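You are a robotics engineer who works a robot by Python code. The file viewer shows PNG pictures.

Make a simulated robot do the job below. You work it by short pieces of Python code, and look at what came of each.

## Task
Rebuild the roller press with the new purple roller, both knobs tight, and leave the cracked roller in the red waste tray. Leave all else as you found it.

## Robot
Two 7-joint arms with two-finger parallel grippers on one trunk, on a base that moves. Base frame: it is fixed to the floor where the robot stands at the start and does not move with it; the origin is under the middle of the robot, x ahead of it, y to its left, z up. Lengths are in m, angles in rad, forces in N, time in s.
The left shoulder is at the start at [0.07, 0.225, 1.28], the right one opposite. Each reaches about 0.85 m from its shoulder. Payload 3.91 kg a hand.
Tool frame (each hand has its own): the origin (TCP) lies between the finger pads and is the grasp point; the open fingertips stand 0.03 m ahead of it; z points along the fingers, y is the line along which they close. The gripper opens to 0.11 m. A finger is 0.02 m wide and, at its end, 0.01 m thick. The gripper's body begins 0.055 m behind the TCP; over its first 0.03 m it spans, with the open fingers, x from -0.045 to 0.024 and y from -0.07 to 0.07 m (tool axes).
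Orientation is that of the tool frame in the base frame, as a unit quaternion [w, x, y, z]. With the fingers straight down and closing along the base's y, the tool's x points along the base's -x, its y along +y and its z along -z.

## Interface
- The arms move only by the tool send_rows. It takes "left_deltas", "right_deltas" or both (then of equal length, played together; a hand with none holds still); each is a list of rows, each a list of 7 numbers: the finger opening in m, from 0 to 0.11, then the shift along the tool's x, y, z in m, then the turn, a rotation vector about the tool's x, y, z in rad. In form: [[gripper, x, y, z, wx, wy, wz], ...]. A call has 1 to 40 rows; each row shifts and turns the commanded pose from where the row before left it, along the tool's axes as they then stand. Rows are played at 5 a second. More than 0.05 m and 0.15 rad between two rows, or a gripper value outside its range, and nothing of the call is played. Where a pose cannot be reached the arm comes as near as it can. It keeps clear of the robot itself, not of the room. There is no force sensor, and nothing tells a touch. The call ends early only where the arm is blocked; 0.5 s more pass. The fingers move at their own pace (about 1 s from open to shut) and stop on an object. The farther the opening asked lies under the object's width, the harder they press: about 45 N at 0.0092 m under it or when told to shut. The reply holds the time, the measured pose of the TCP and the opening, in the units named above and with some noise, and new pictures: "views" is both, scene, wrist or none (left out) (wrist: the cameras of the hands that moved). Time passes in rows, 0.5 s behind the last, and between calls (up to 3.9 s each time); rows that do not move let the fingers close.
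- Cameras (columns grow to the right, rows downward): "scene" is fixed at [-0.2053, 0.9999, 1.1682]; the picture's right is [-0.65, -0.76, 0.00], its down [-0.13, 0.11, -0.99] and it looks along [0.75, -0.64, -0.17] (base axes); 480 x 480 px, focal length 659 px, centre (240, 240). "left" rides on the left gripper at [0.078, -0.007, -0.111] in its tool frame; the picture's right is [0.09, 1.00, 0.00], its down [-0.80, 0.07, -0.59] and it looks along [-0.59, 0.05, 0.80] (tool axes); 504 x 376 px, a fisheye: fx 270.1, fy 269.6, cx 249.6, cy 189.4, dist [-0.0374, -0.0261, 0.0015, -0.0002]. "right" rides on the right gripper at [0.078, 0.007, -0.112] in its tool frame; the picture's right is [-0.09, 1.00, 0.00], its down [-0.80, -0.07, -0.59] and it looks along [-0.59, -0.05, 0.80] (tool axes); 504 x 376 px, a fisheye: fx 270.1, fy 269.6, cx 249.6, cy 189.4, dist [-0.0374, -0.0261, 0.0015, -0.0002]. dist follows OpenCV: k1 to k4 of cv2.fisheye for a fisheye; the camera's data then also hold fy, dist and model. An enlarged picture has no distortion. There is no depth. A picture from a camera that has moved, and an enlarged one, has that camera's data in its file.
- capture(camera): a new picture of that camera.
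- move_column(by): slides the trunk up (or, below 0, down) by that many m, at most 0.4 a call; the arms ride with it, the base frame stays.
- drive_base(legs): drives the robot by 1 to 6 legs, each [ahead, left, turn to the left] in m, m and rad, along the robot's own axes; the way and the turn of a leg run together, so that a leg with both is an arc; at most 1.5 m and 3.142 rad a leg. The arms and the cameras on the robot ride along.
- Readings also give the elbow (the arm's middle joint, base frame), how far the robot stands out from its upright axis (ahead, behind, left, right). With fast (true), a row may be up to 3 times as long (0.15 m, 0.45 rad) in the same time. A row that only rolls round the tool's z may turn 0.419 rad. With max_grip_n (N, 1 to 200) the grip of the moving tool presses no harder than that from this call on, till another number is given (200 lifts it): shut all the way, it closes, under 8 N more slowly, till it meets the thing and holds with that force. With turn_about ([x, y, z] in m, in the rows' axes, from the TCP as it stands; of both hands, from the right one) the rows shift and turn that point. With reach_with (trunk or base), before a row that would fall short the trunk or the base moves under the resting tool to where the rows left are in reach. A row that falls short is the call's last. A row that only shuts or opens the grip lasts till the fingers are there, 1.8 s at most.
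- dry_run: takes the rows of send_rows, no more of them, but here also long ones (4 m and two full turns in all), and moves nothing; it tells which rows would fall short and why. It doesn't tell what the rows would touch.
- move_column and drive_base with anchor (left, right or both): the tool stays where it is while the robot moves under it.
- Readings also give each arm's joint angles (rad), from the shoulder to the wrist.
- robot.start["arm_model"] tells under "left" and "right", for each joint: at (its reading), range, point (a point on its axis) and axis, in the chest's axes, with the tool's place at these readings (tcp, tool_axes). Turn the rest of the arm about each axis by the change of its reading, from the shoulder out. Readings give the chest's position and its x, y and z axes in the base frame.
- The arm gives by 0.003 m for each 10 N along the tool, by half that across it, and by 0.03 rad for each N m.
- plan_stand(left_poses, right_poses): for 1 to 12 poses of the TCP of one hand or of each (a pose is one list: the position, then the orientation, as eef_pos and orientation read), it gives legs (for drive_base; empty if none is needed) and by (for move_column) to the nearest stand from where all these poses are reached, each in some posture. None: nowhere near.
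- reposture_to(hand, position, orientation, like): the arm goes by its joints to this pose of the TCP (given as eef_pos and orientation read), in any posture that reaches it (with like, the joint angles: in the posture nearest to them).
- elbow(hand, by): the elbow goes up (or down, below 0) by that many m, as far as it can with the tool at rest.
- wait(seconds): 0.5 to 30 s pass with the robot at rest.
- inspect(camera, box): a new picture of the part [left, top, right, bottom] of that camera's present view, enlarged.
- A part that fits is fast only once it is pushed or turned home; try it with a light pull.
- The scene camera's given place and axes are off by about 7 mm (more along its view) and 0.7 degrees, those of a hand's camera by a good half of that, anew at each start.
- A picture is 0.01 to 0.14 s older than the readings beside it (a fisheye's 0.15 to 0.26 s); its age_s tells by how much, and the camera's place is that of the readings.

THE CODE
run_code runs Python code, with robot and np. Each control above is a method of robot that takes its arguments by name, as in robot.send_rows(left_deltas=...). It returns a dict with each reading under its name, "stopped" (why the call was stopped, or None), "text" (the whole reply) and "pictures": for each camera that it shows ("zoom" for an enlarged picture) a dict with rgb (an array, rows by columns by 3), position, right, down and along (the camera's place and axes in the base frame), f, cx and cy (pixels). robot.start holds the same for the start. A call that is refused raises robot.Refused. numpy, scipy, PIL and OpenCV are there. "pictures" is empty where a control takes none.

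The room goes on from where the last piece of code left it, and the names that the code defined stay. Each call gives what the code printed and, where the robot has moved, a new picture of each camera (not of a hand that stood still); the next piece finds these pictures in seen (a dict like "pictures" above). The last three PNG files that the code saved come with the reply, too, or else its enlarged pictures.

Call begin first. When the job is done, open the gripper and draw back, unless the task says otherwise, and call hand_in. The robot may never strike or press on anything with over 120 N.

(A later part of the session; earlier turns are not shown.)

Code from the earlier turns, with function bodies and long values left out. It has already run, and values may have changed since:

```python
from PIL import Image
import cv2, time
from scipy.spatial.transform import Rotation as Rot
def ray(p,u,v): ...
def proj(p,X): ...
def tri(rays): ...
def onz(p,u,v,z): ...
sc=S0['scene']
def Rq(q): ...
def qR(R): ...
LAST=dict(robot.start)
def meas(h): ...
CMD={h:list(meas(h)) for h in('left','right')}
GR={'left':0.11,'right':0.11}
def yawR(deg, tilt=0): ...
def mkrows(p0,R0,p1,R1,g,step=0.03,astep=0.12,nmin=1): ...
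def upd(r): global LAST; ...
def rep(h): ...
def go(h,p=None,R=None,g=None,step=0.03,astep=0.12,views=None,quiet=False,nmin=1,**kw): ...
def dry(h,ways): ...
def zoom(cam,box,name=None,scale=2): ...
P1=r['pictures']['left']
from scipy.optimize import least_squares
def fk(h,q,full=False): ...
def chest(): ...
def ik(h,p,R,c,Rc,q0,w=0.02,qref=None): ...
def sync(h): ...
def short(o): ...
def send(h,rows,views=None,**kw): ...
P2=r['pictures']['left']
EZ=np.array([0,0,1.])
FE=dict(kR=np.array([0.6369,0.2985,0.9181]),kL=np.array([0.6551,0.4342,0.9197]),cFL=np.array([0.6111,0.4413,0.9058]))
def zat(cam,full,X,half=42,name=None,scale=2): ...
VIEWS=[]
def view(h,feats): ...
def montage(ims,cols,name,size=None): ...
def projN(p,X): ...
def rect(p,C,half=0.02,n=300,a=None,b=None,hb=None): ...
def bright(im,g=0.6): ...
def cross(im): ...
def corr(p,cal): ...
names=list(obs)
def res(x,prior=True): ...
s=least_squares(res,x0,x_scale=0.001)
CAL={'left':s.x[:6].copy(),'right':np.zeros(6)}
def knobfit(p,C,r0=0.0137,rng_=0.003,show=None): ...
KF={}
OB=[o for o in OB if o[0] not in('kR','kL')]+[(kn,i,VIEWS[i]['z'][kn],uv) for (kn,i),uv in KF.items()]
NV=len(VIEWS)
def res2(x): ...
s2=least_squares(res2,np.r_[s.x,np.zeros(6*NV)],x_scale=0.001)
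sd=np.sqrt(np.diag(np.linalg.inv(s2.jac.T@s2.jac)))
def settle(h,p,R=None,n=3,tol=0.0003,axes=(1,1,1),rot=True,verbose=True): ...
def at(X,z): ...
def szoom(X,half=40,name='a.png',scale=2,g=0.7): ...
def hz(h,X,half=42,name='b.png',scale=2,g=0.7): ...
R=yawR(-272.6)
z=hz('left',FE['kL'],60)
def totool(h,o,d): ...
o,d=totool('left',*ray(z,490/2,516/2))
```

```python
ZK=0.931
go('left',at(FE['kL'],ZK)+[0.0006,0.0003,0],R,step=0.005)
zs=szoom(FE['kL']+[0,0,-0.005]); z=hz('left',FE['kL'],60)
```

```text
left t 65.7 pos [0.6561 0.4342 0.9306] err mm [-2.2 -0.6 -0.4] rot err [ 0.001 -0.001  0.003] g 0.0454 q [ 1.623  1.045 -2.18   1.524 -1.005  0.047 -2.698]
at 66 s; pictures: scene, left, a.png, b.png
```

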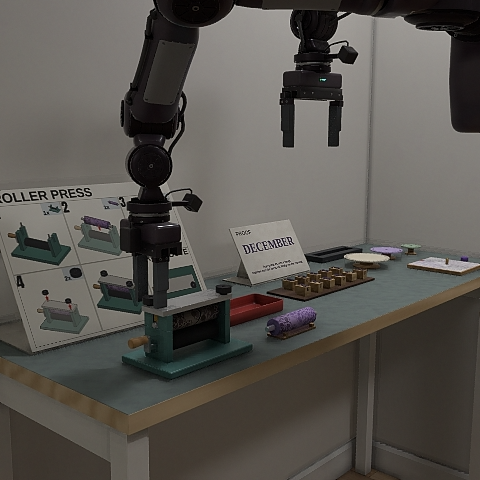

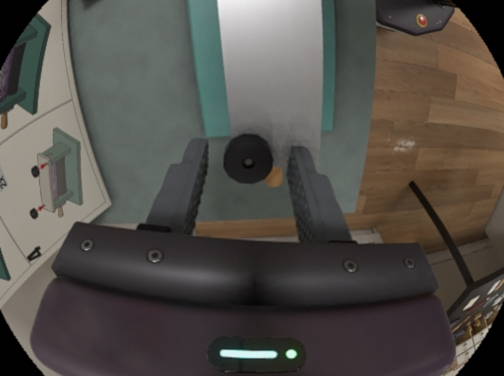

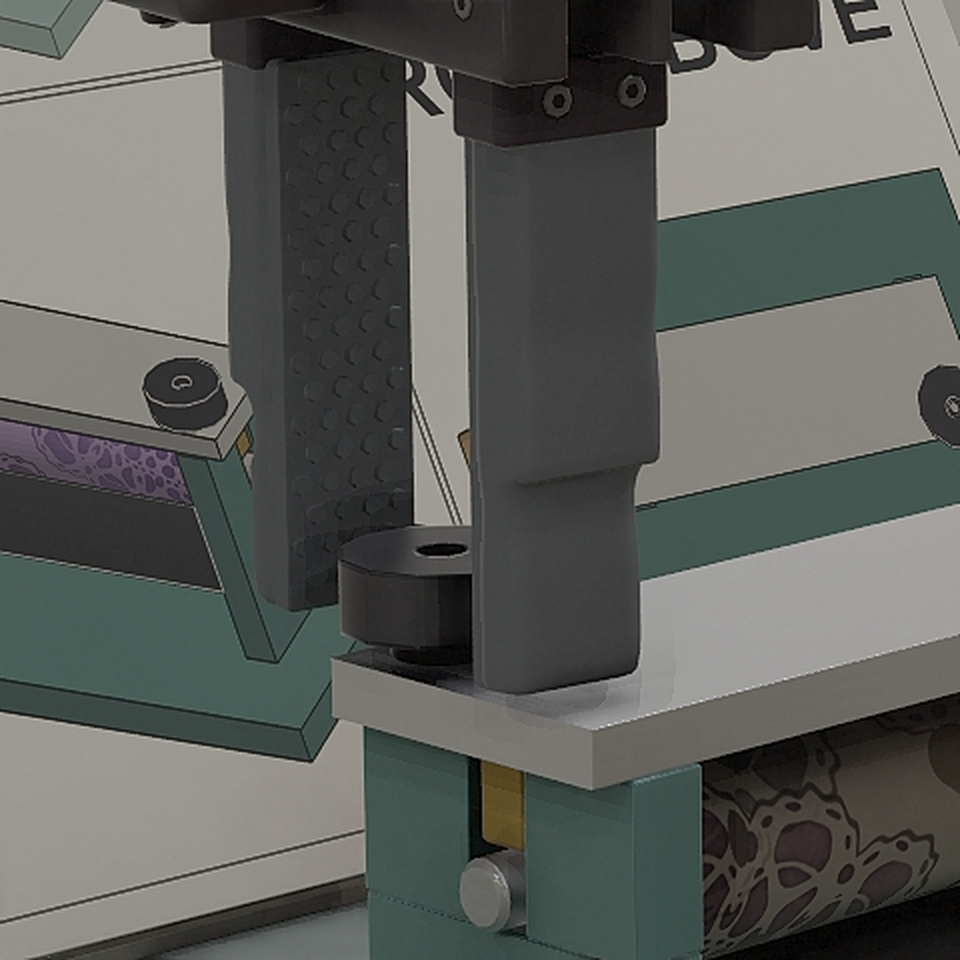

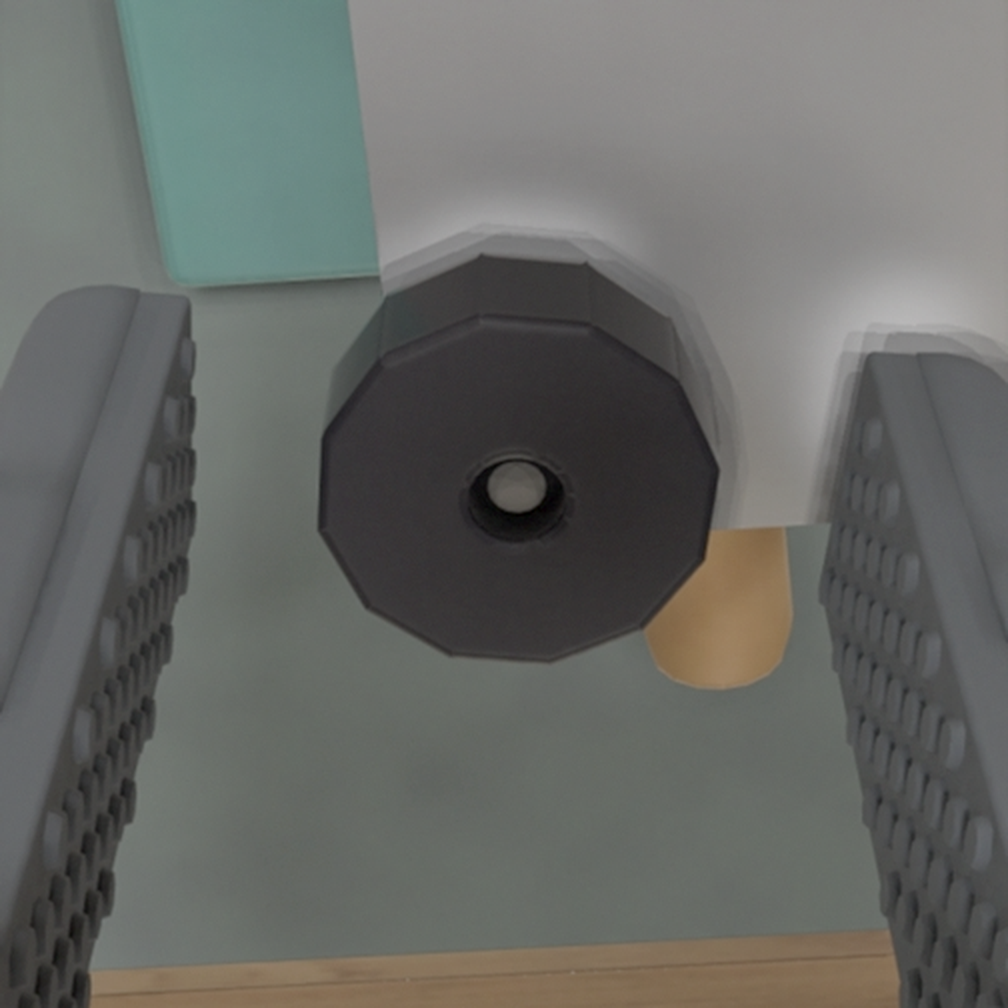

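```python
REFBOX=[115,325,195,385]
def pressref(): return zoom('scene',[115,305,195,385])['rgb'],zoom('scene',[185,295,265,375])['rgb']
PR0=pressref()
def pshift():
    a=pressref(); out=[]
    for k,(y0,y1,x0,x1) in enumerate([(300,470,30,420),(240,400,200,430)]):
        t=cv2.cvtColor(PR0[k],cv2.COLOR_RGB2GRAY).astype(np.float32)[y0:y1,x0:x1]; b=cv2.cvtColor(a[k],cv2.COLOR_RGB2GRAY).astype(np.float32)[y0:y1,x0:x1]
        W=np.eye(2,3,dtype=np.float32)
        try: cc,W=cv2.findTransformECC(t,b,W,cv2.MOTION_TRANSLATION,(3,100,1e-5),None,5); out.append((round(float(W[0,2])/3.7,2),round(float(W[1,2])/3.7,2),round(cc,3)))
        except Exception as ex: out.append('fail')
    print('press shift in scene mm',out)
def grip(h,g,**kw):
    o=send(h,[[g,0,0,0,0,0,0]],**kw); return o
go('left',CMD['left'][0]+[0.0006,0,0],nmin=2)
grip('left',0.0,max_grip_n=35); rep('left'); pshift()
for yw in (-268,-262,-255):
    go('left',None,yawR(yw),astep=0.04); pshift()
zs=szoom(FE['kL']+[0,0,-0.005]); z=hz('left',FE['kL'],60)
```

```text
left t 66.3 pos [0.6573 0.4344 0.9314] err mm [-1.6 -0.4  0.4] rot err [-0.    -0.003  0.003] g 0.0454 q [ 1.623  1.042 -2.18   1.52  -1.005  0.049 -2.698]
left t 68.3 pos [0.6569 0.4341 0.9313] err mm [-2.  -0.7  0.3] rot err [ 0.001 -0.001 -0.006] g 0.0257 q [ 1.621  1.042 -2.18   1.522 -1.004  0.047 -2.705]
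press shift in scene mm [(-0.01, -0.02, 0.996), (-0.0, 0.01, 1.0)]
left t 69.3 pos [0.6569 0.4341 0.9313] err mm [-2.  -0.7  0.3] rot err [ 0.    -0.003 -0.001] g 0.0256 q [ 1.611  1.045 -2.164  1.518 -1.009  0.044 -2.628]
press shift in scene mm [(-0.01, -0.02, 0.997), (-0.0, 0.02, 1.0)]
left t 70.1 pos [0.6569 0.4342 0.9313] err mm [-2.  -0.6  0.3] rot err [-0.002 -0.006 -0.002] g 0.0256 q [ 1.599  1.052 -2.143  1.52  -1.016  0.037 -2.531]
press shift in scene mm [(-0.03, -0.02, 0.997), (-0.01, 0.01, 1.0)]
left t 71.2 pos [0.657  0.4341 0.9313] err mm [-1.9 -0.7  0.3] rot err [ 0.    -0.003 -0.004] g 0.0256 q [ 1.583  1.054 -2.121  1.517 -1.03   0.028 -2.41 ]
press shift in scene mm [(-0.03, -0.01, 0.998), (-0.0, 0.01, 1.0)]
at 71 s; pictures: scene, left, a.png, b.png
```

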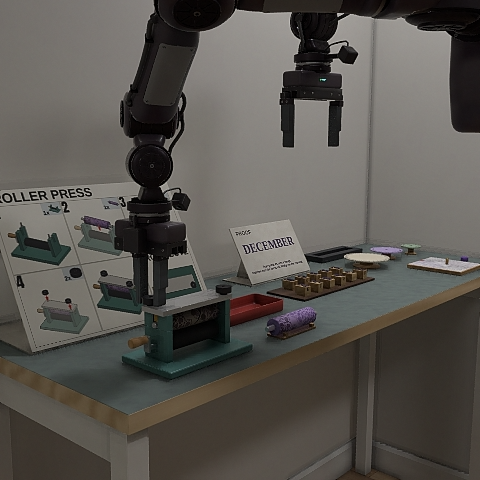

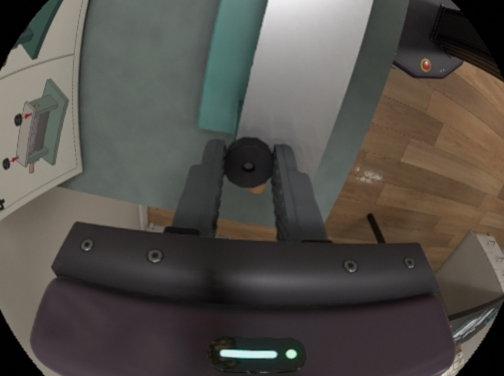

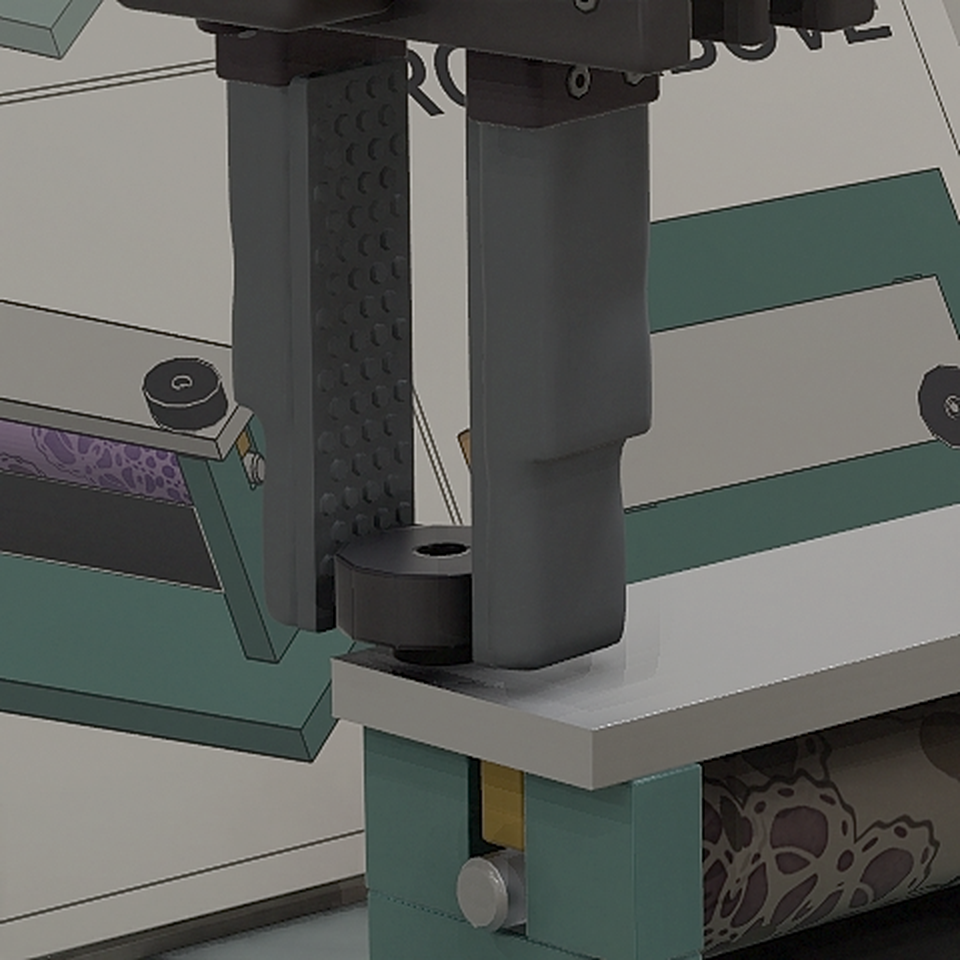

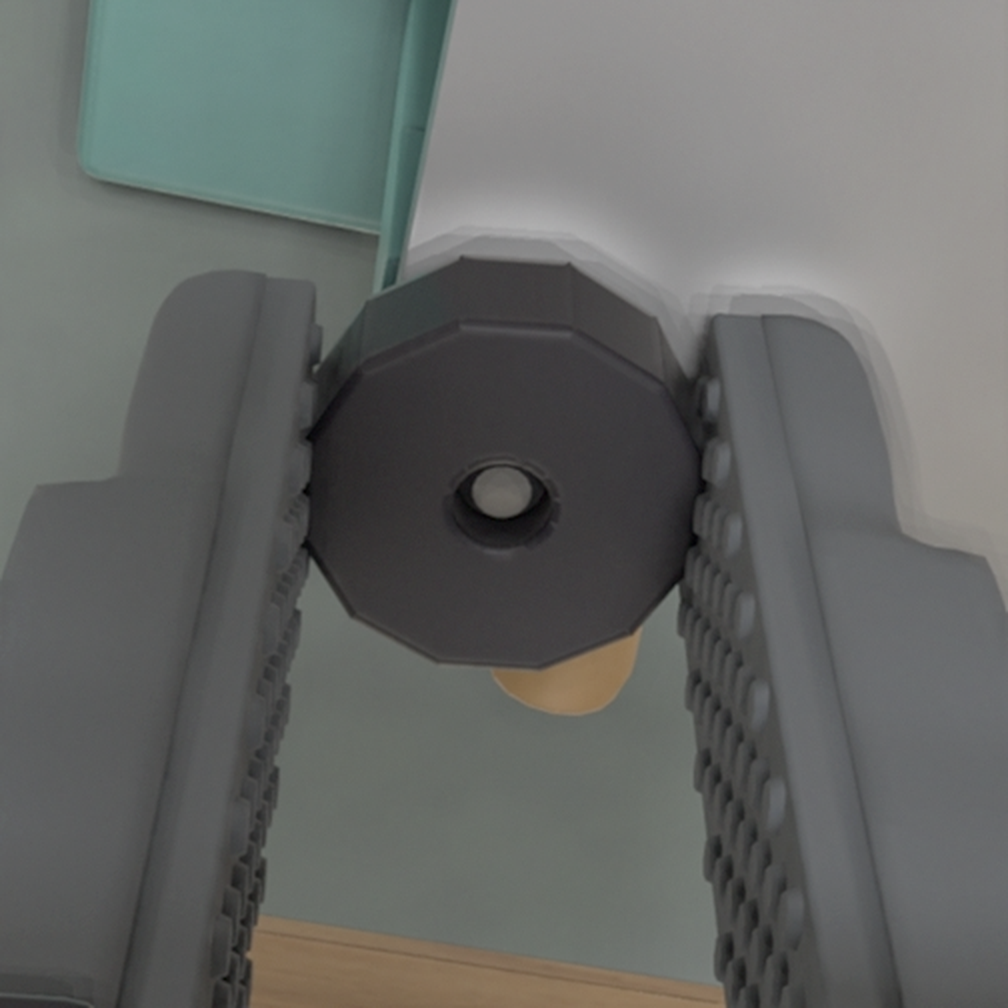

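```python
def turn(h,deg,dz=0.0,astep=0.14,quiet=False,**kw):
    # turn about the base's vertical through the TCP; + is counter-clockwise from above
    n=max(1,int(np.ceil(abs(np.radians(deg))/astep))); p,R=CMD[h]; rows=[]
    for i in range(n):
        ax=R.inv().apply(EZ); w=ax*np.radians(deg)/n
        rows.append([float(GR[h])]+[float(x) for x in ax*dz/n]+[float(x) for x in w]); R=R*Rot.from_rotvec(w)
    o=send(h,rows,**kw)
    if not quiet: rep(h)
    return o
go('left',[0.6583,0.4346,ZK],nmin=2)
ims=[]
for k in range(3):
    turn('left',50); pshift(); ims.append(bright(szoom(FE['kL']+[0,0,-0.005],name=None)['rgb'],0.7)[200:440,120:360])
montage(ims,3,'a.png',(500,500)); z=hz('left',FE['kL'],60)
```

```text
left t 71.8 pos [0.657  0.4341 0.9313] err mm [-1.3 -0.5  0.3] rot err [ 0.    -0.003 -0.004] g 0.0256 q [ 1.583  1.058 -2.121  1.52  -1.028  0.026 -2.41 ]
left t 73.5 pos [0.657  0.4342 0.9314] err mm [-1.3 -0.4  0.4] rot err [ 0.003 -0.005  0.003] g 0.0256 q [ 1.487  1.079 -1.984  1.508 -1.073 -0.019 -1.569]
press shift in scene mm [(0.02, 0.01, 0.998), (-0.01, -0.0, 1.0)]
left t 75.2 pos [0.6575 0.4341 0.932 ] err mm [-0.8 -0.5  1. ] rot err [-0.002 -0.    -0.005] g 0.025 q [ 1.408  1.091 -1.874  1.494 -1.112 -0.044 -0.733]
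press shift in scene mm [(-0.03, -0.03, 0.994), (0.0, -0.0, 1.0)]
left t 77.2 pos [0.6578 0.4338 0.9322] err mm [-0.5 -0.8  1.2] rot err [-0.003 -0.002 -0.002] g 0.025 q [ 1.302  1.101 -1.723  1.482 -1.162 -0.089  0.11 ]
press shift in scene mm [(-0.02, -0.02, 0.995), (-0.0, 0.0, 1.0)]
at 77 s; pictures: scene, left, a.png, b.png
```

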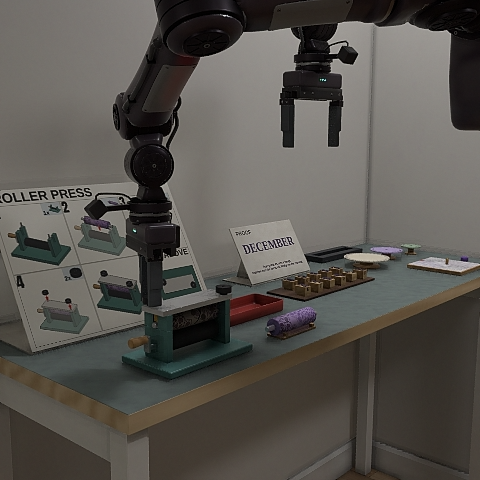

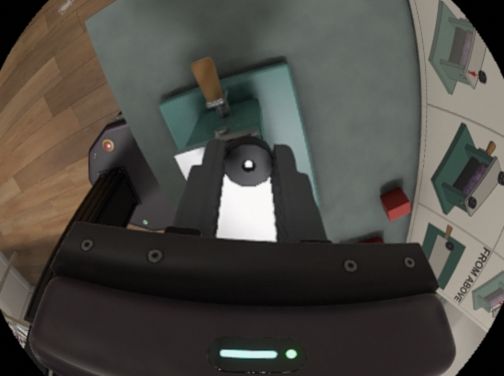

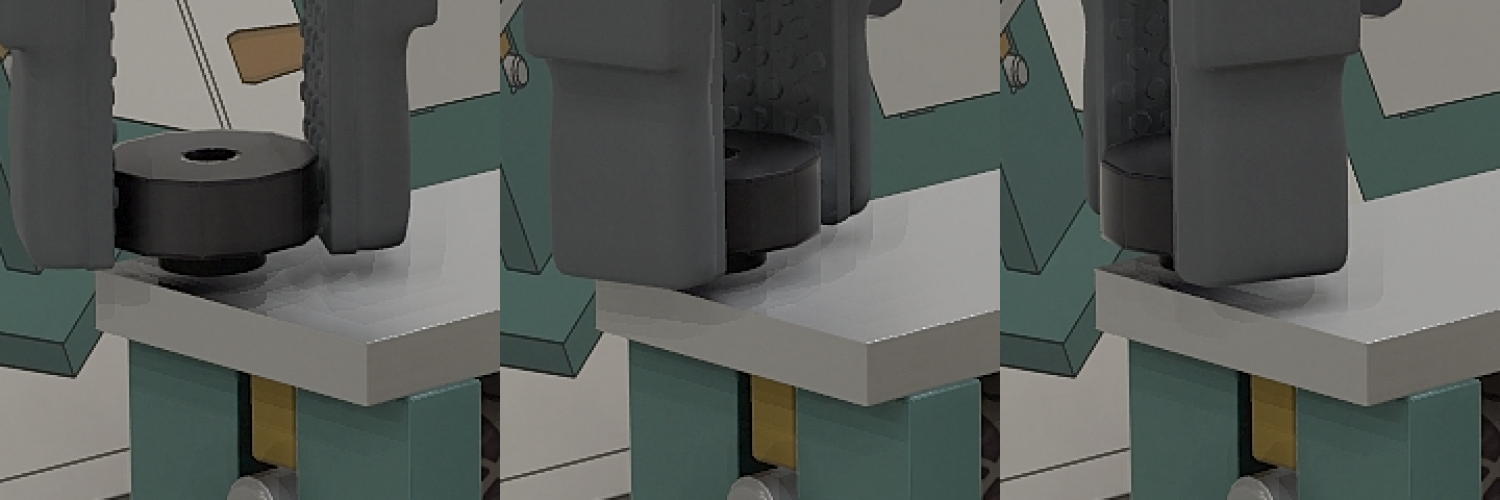

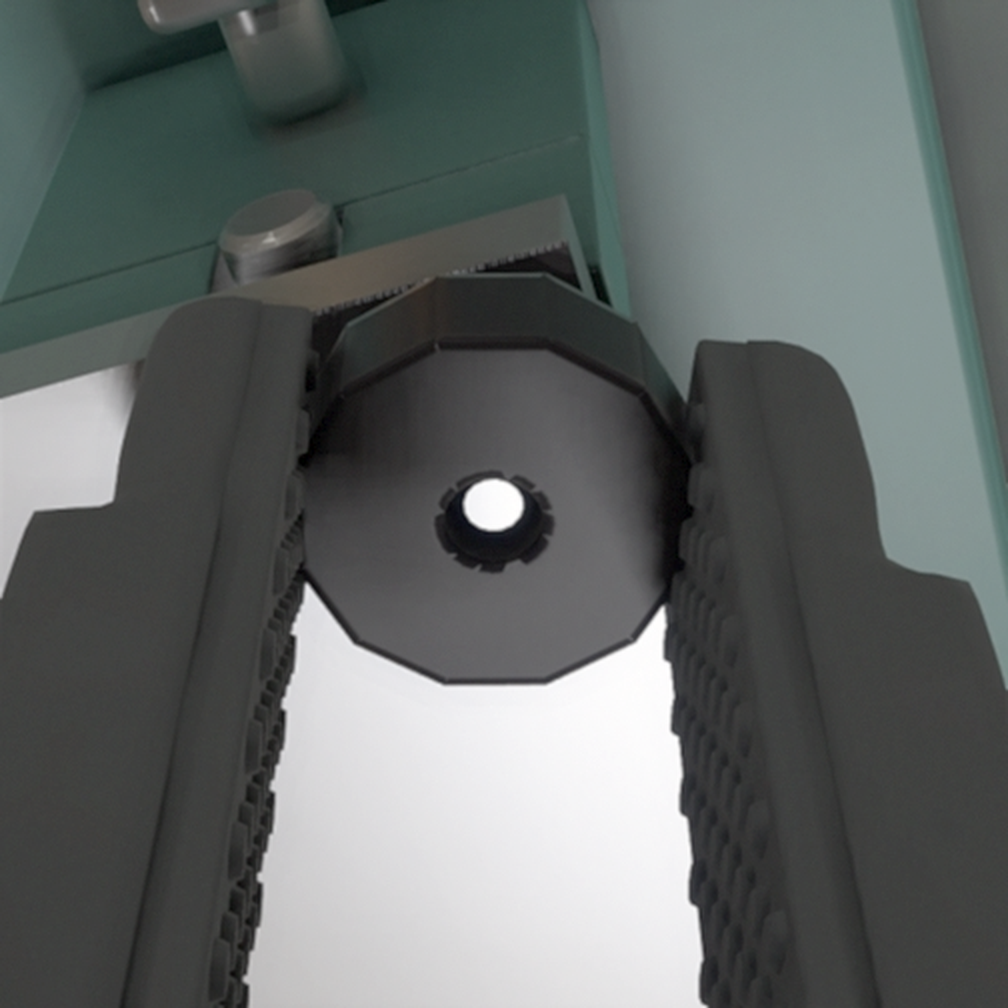

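```python
go('left',CMD['left'][0]+[0,0,0.0008],nmin=2,quiet=True)
turn('left',132.4,dz=0.0008); pshift()
grip('left',0.04); rep('left')
zs=szoom(FE['kL']+[0,0,-0.005]); z=hz('left',FE['kL'],60)
X,r_,ph,scv=knobfit(z,FE['kL'],r0=0.0132); print(X,r_,np.degrees(ph),scv)
```

```text
left t 81.4 pos [0.6574 0.4344 0.9321] err mm [-0.9 -0.2 -0.5] rot err [ 0.005 -0.003  0.003] g 0.025 q [ 1.141  1.107 -1.482  1.471 -1.251 -0.166  2.381]
press shift in scene mm [(-0.03, -0.03, 0.99), (-0.0, 0.01, 1.0)]
left t 82.8 pos [0.6571 0.4352 0.9309] err mm [-1.2  0.6 -1.7] rot err [ 0.004 -0.001  0.003] g 0.0403 q [ 1.143  1.105 -1.48   1.468 -1.255 -0.164  2.379]
[0.6575 0.4348 0.9196] 0.0133728684820254 3.366262334143378 0.19993209838867188
at 83 s; pictures: scene, left, a.png, b.png
```

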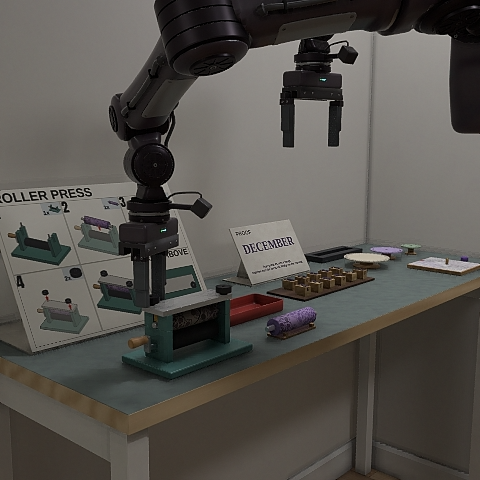

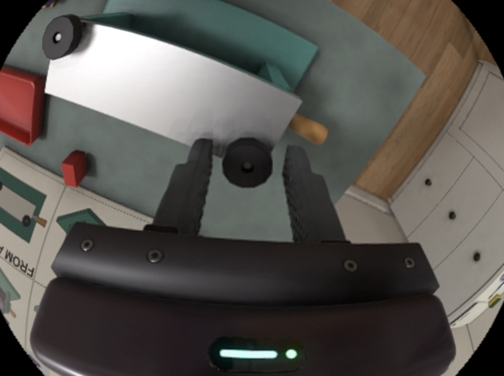

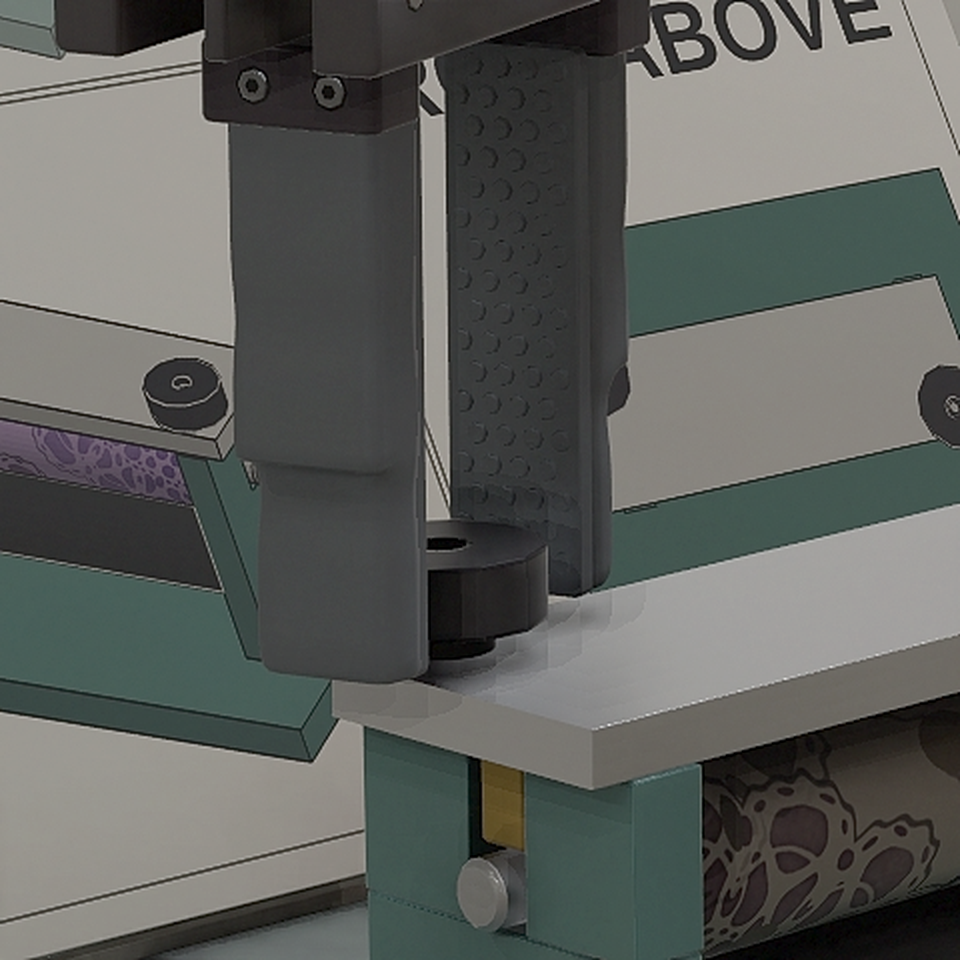

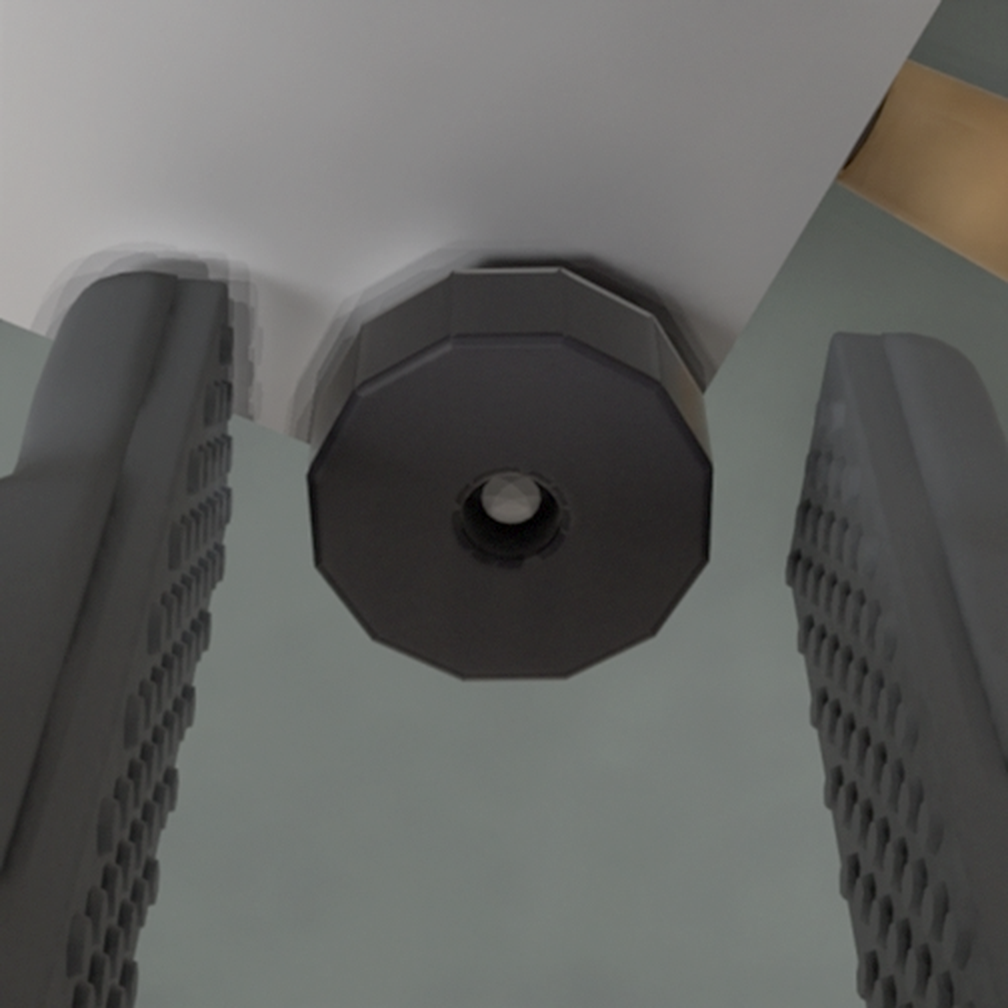

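```python
def roll(h,deg,rate=0.3,**kw):
    n=max(1,int(np.ceil(abs(np.radians(deg))/rate)))
    return send(h,[[float(GR[h]),0,0,0,0,0,-float(np.radians(deg))/n]]*n,**kw)
BIAS=np.array([0.0008,0.0003,0])
TURNS={'kL':300.,'kR':0.}
def khole(kn,dz):
    # height of the knob's top, from the scene camera
    z=szoom(FE[kn]+[0,0,-0.005],name=None); return bright(z['rgb'],0.7)[170:390,120:340]
def unscrew(kn,pitch=0.001,pull=0.0025):
    zk=ZK+TURNS[kn]/360*pitch
    roll('left',-300,0.41)
    go('left',at(FE[kn],zk+0.0004)+BIAS,yawR(-272.6),nmin=2,quiet=True)
    grip('left',0.0,max_grip_n=30); a=meas('left')[0]; g0=LAST['left_grip_width']
    roll('left',300,0.25); TURNS[kn]+=300; b=meas('left')[0]
    go('left',CMD['left'][0]+[0,0,pull+0.0004],nmin=2,quiet=True); c_=meas('left')[0]; im=khole(kn,0)
    print(kn,'deg',TURNS[kn],'grip',a,g0,'end',b,'pulled rise mm',round((c_[2]-b[2])*1000,1),'lag',round((CMD['left'][0][2]-c_[2])*1000,1),LAST['left_grip_width'],'J7',LAST['left_joint angles'][6],'t',LAST['clock'])
    pshift()
    return c_[2]-b[2],im
def letgo(pull=0.0025):
    go('left',CMD['left'][0]-[0,0,pull],nmin=2,quiet=True); grip('left',0.04)
ims=[]
for k in range(2):
    d,im=unscrew('kL'); ims.append(im)
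    if d>0.0014: print('free?'); break
    letgo(); ims.append(khole('kL',0))
montage(ims,4,'a.png',(400,400)); z=hz('left',FE['kL'],60)
```

```text
kL deg 600.0 grip [0.6578 0.4328 0.9315] 0.0269 end [0.6563 0.4335 0.9324] pulled rise mm 0.0 lag 2.7 0.0269 J7 2.393 t 92.9
press shift in scene mm [(-0.05, -0.03, 0.99), (-0.01, 0.02, 1.0)]
kL deg 900.0 grip [0.6577 0.4359 0.9316] 0.0264 end [0.6576 0.4338 0.9335] pulled rise mm 0.1 lag 2.4 0.0263 J7 2.396 t 104.7
press shift in scene mm [(-0.05, -0.03, 0.989), (-0.02, 0.01, 1.0)]
at 106 s; pictures: scene, a.png, b.png
```

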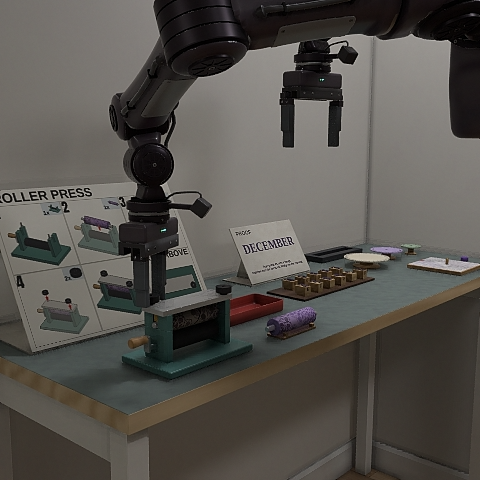

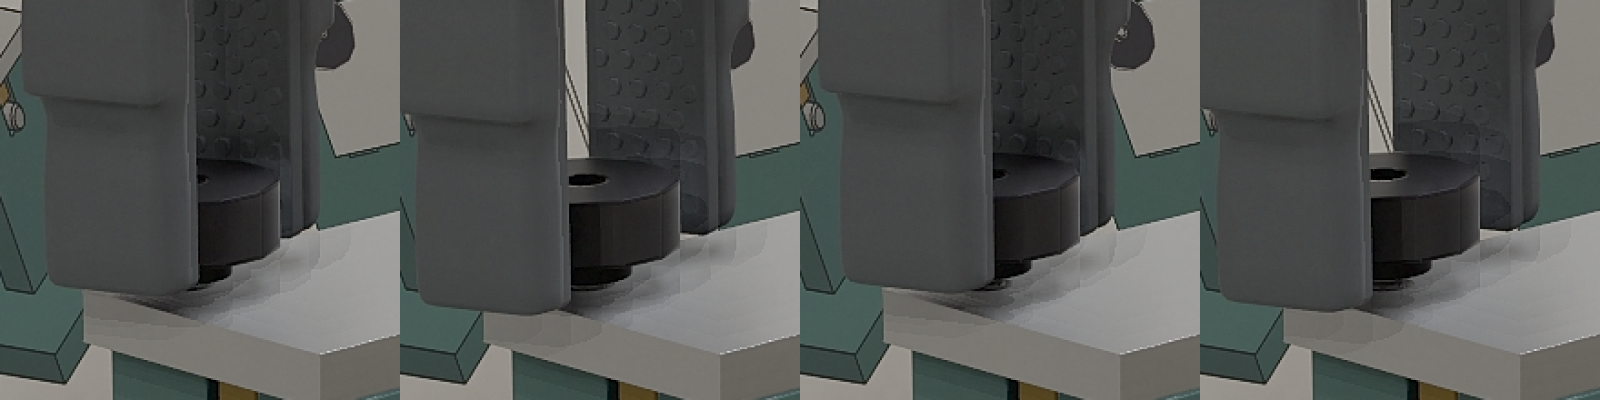

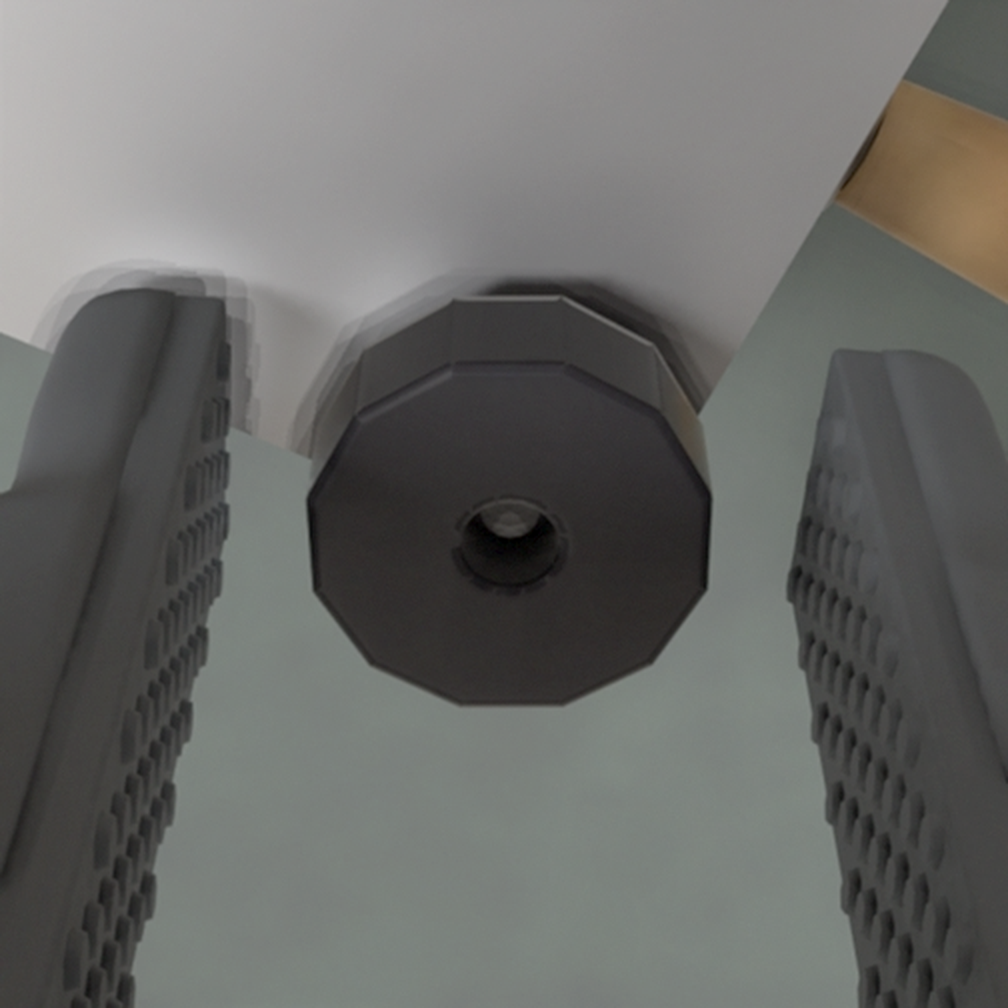

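```python
ims=[]
for k in range(4):
    d,im=unscrew('kL'); ims.append(im)
    if d>0.0009: print('free?'); break
    letgo(); ims.append(khole('kL',0))
montage(ims,4,'a.png',(400,400)); z=hz('left',FE['kL'],60)
```

```text
kL deg 1200.0 grip [0.6585 0.4338 0.9333] 0.0252 end [0.6577 0.4342 0.9352] pulled rise mm 0.1 lag 1.5 0.0252 J7 2.41 t 116.5
press shift in scene mm [(-0.05, -0.01, 0.991), (-0.03, 0.01, 1.0)]
kL deg 1500.0 grip [0.657  0.4351 0.9338] 0.0268 end [0.6571 0.434  0.9339] pulled rise mm 3.8 lag -0.1 0.0268 J7 2.398 t 128.6
press shift in scene mm [(-0.04, -0.0, 0.991), (-0.03, 0.02, 1.0)]
free?
at 129 s; pictures: scene, left, a.png, b.png
```

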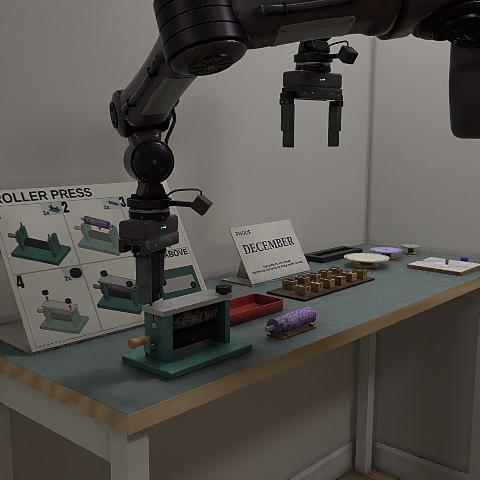

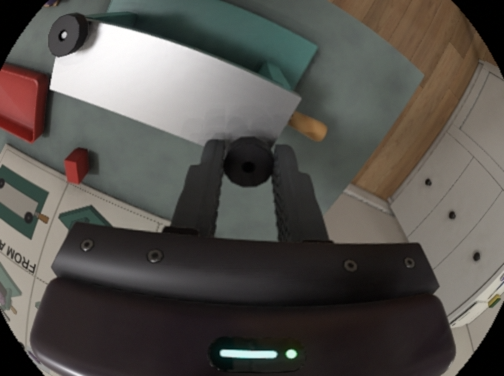

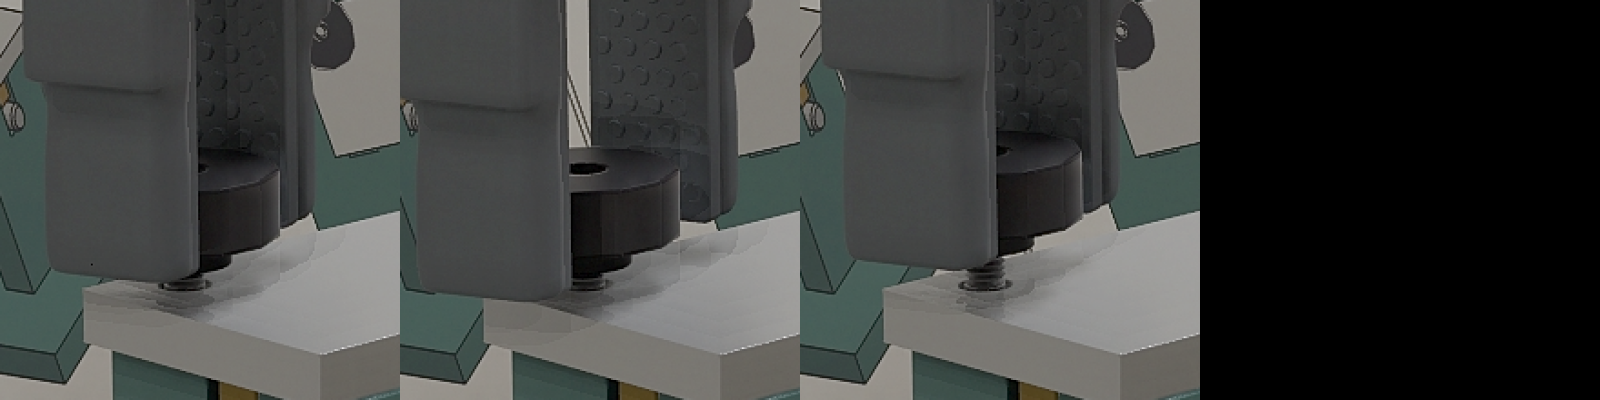

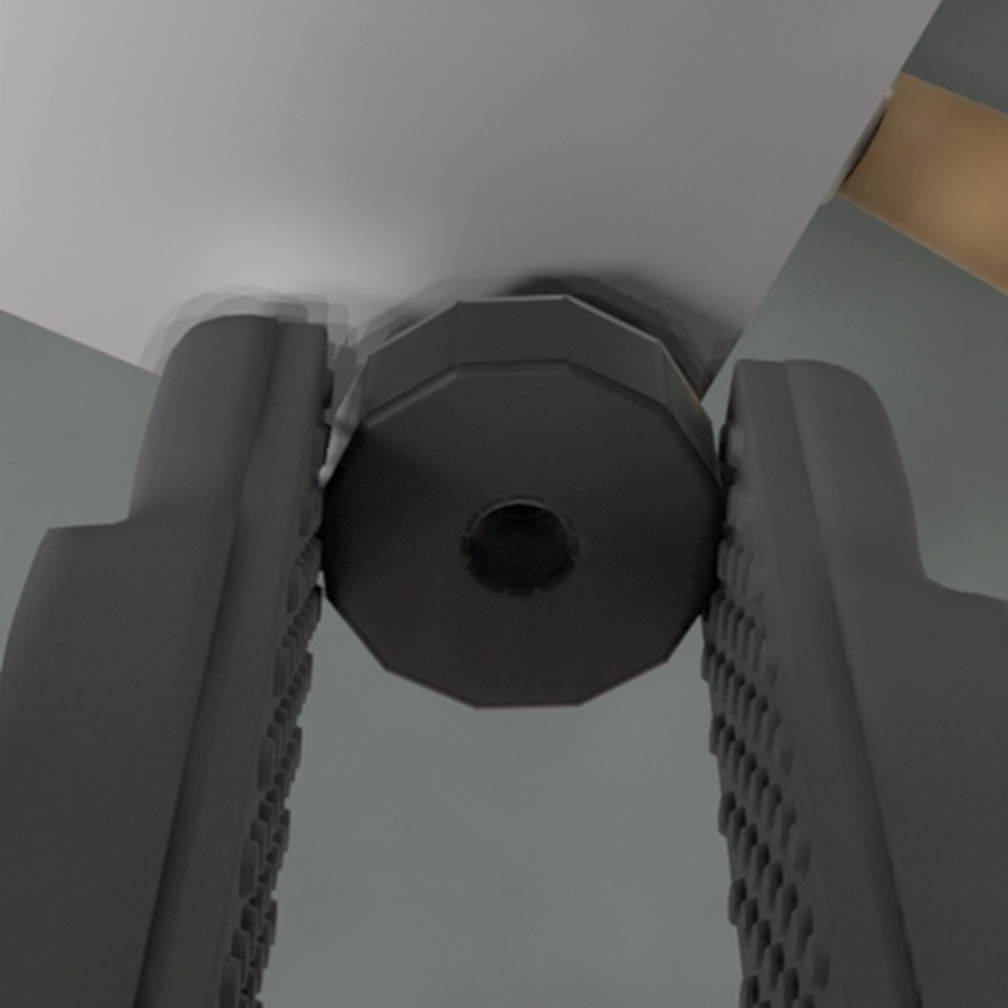

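```python
ims=[];REC={'kL':[]}
for dz in (0.003,0.003,0.006,0.014):
    go('left',CMD['left'][0]+[0,0,dz],step=0.003,nmin=2)
    zs=szoom(FE['kL']+[0,0,-0.005],name=None); z=hz('left',FE['kL'],50,name=None)
    REC['kL'].append((meas('left'),zs,z)); ims.append(bright(zs['rgb'],0.7)[120:390,90:360])
pshift()
montage(ims,4,'a.png',(400,400)); montage([bright(r_[2]['rgb'],0.7) for r_ in REC['kL']],2,'b.png')
```

```text
left t 129.2 pos [0.6571 0.4342 0.9415] err mm [-1.4 -0.6  0.9] rot err [ 0.    -0.002  0.003] g 0.0268 q [ 1.192  1.127 -1.504  1.503 -1.276 -0.145  2.4  ]
left t 130.2 pos [0.6574 0.4352 0.9442] err mm [-1.1  0.4  0.6] rot err [ 0.    -0.     0.003] g 0.0268 q [ 1.197  1.129 -1.501  1.504 -1.286 -0.143  2.402]
left t 131.1 pos [0.6575 0.4347 0.9489] err mm [-1.  -0.1 -0.7] rot err [ 0.    -0.002  0.003] g 0.0268 q [ 1.204  1.136 -1.496  1.517 -1.3   -0.141  2.407]
left t 132.4 pos [0.6567 0.4349 0.9631] err mm [-1.8  0.1 -0.5] rot err [ 0.    -0.002  0.003] g 0.0268 q [ 1.225  1.147 -1.48   1.534 -1.337 -0.136  2.416]
press shift in scene mm [(-0.02, 0.01, 0.992), (-0.04, 0.02, 1.0)]
at 132 s; pictures: scene, left, a.png, b.png
```

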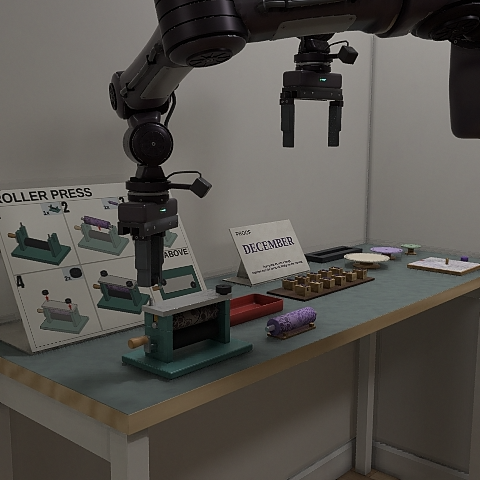

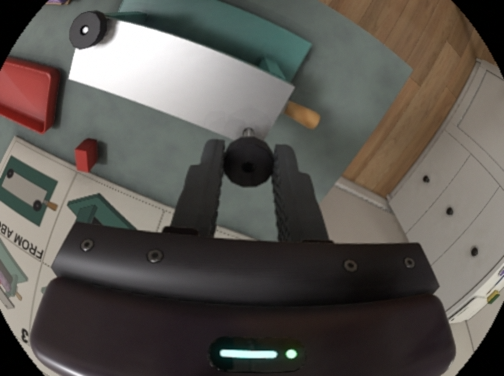

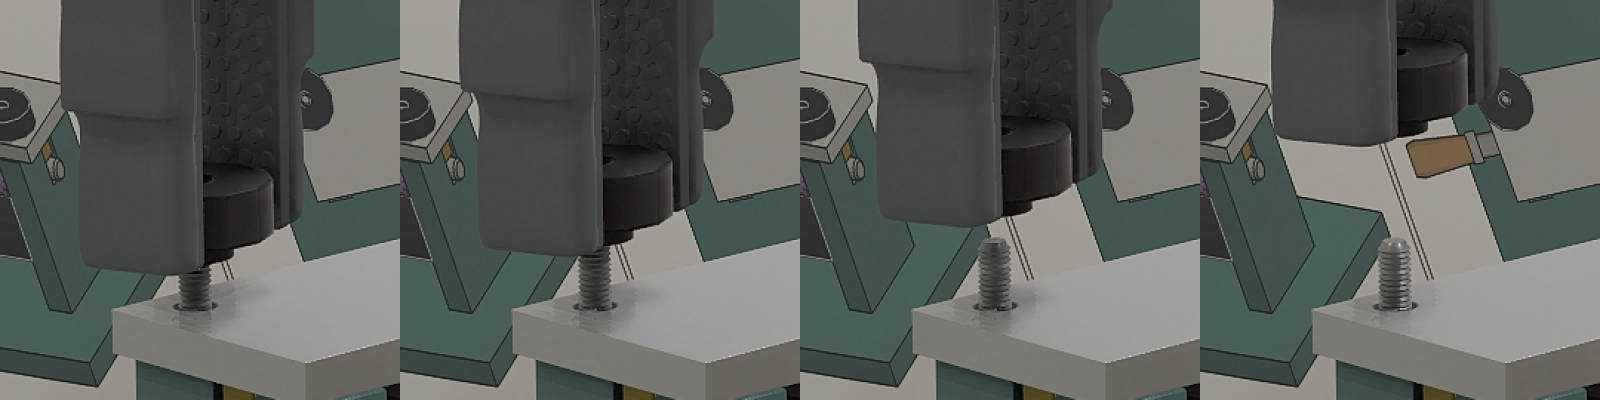

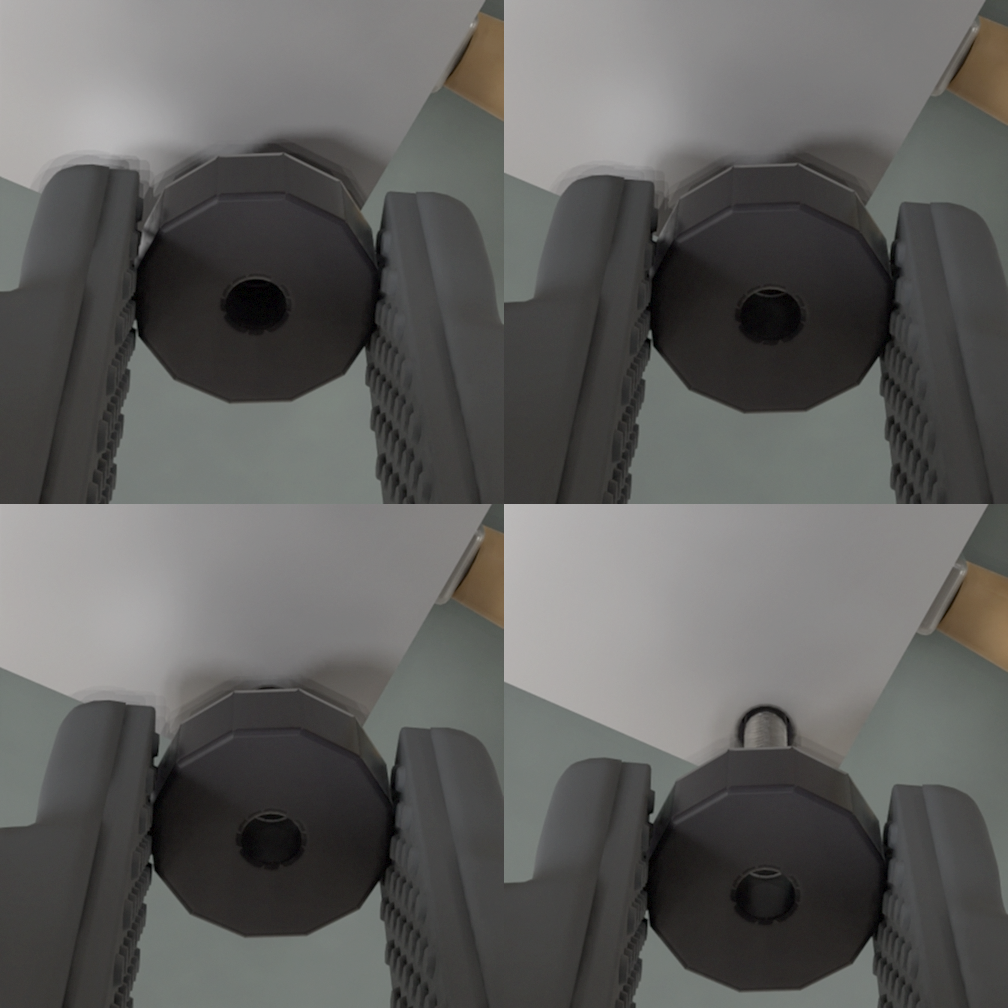

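```python
F=[corr(v['full'],CAL['left']) for v in VIEWS]
print('corner',tri([ray(F[0],408,127),ray(F[1],900-504,4),ray(F[4],585-504,462-376),ray(F[6],229,981-752),ray(F[7],829-504,960-752),ray(corr(P1,CAL['left']),381,52)]))
def topmap(p,C,half,hb,n=900,grid=0.05):
    im=bright(rect(p,C,half,n,a=np.array([0,-1.,0]),b=np.array([-1.,0,0]),hb=hb),0.7).copy(); s_=n/2/half; H=im.shape[0]
    for y in np.arange(np.ceil((C[1]-half)/grid)*grid,C[1]+half,grid):
        u=int(n/2-(y-C[1])*s_); cv2.line(im,(u,0),(u,H),(255,255,0),1); cv2.putText(im,'%.2f'%y,(u+2,12),0,0.45,(255,255,0),1)
    for x in np.arange(np.ceil((C[0]-hb)/grid)*grid,C[0]+hb,grid):
        v=int(H/2-(x-C[0])*s_); cv2.line(im,(0,v),(n,v),(255,255,0),1); cv2.putText(im,'%.2f'%x,(2,v-2),0,0.45,(255,255,0),1)
    return im
Image.fromarray(topmap(corr(P2,CAL['left']),[0.7,0.3,0.807],0.35,0.22,1200)).save('a.png')
Image.fromarray(topmap(F[4],[0.7,0.3,0.807],0.35,0.22,1200)).save('b.png')
```

```text
corner (array([0.5187, 0.5636, 0.8051]), [0.003008616489369551, 0.0025953826480574235, 0.0017040954083357644, 0.004196055983032348, 0.005861235729023252, 0.0010414949949670408])
at 132 s; pictures: a.png, b.png
```

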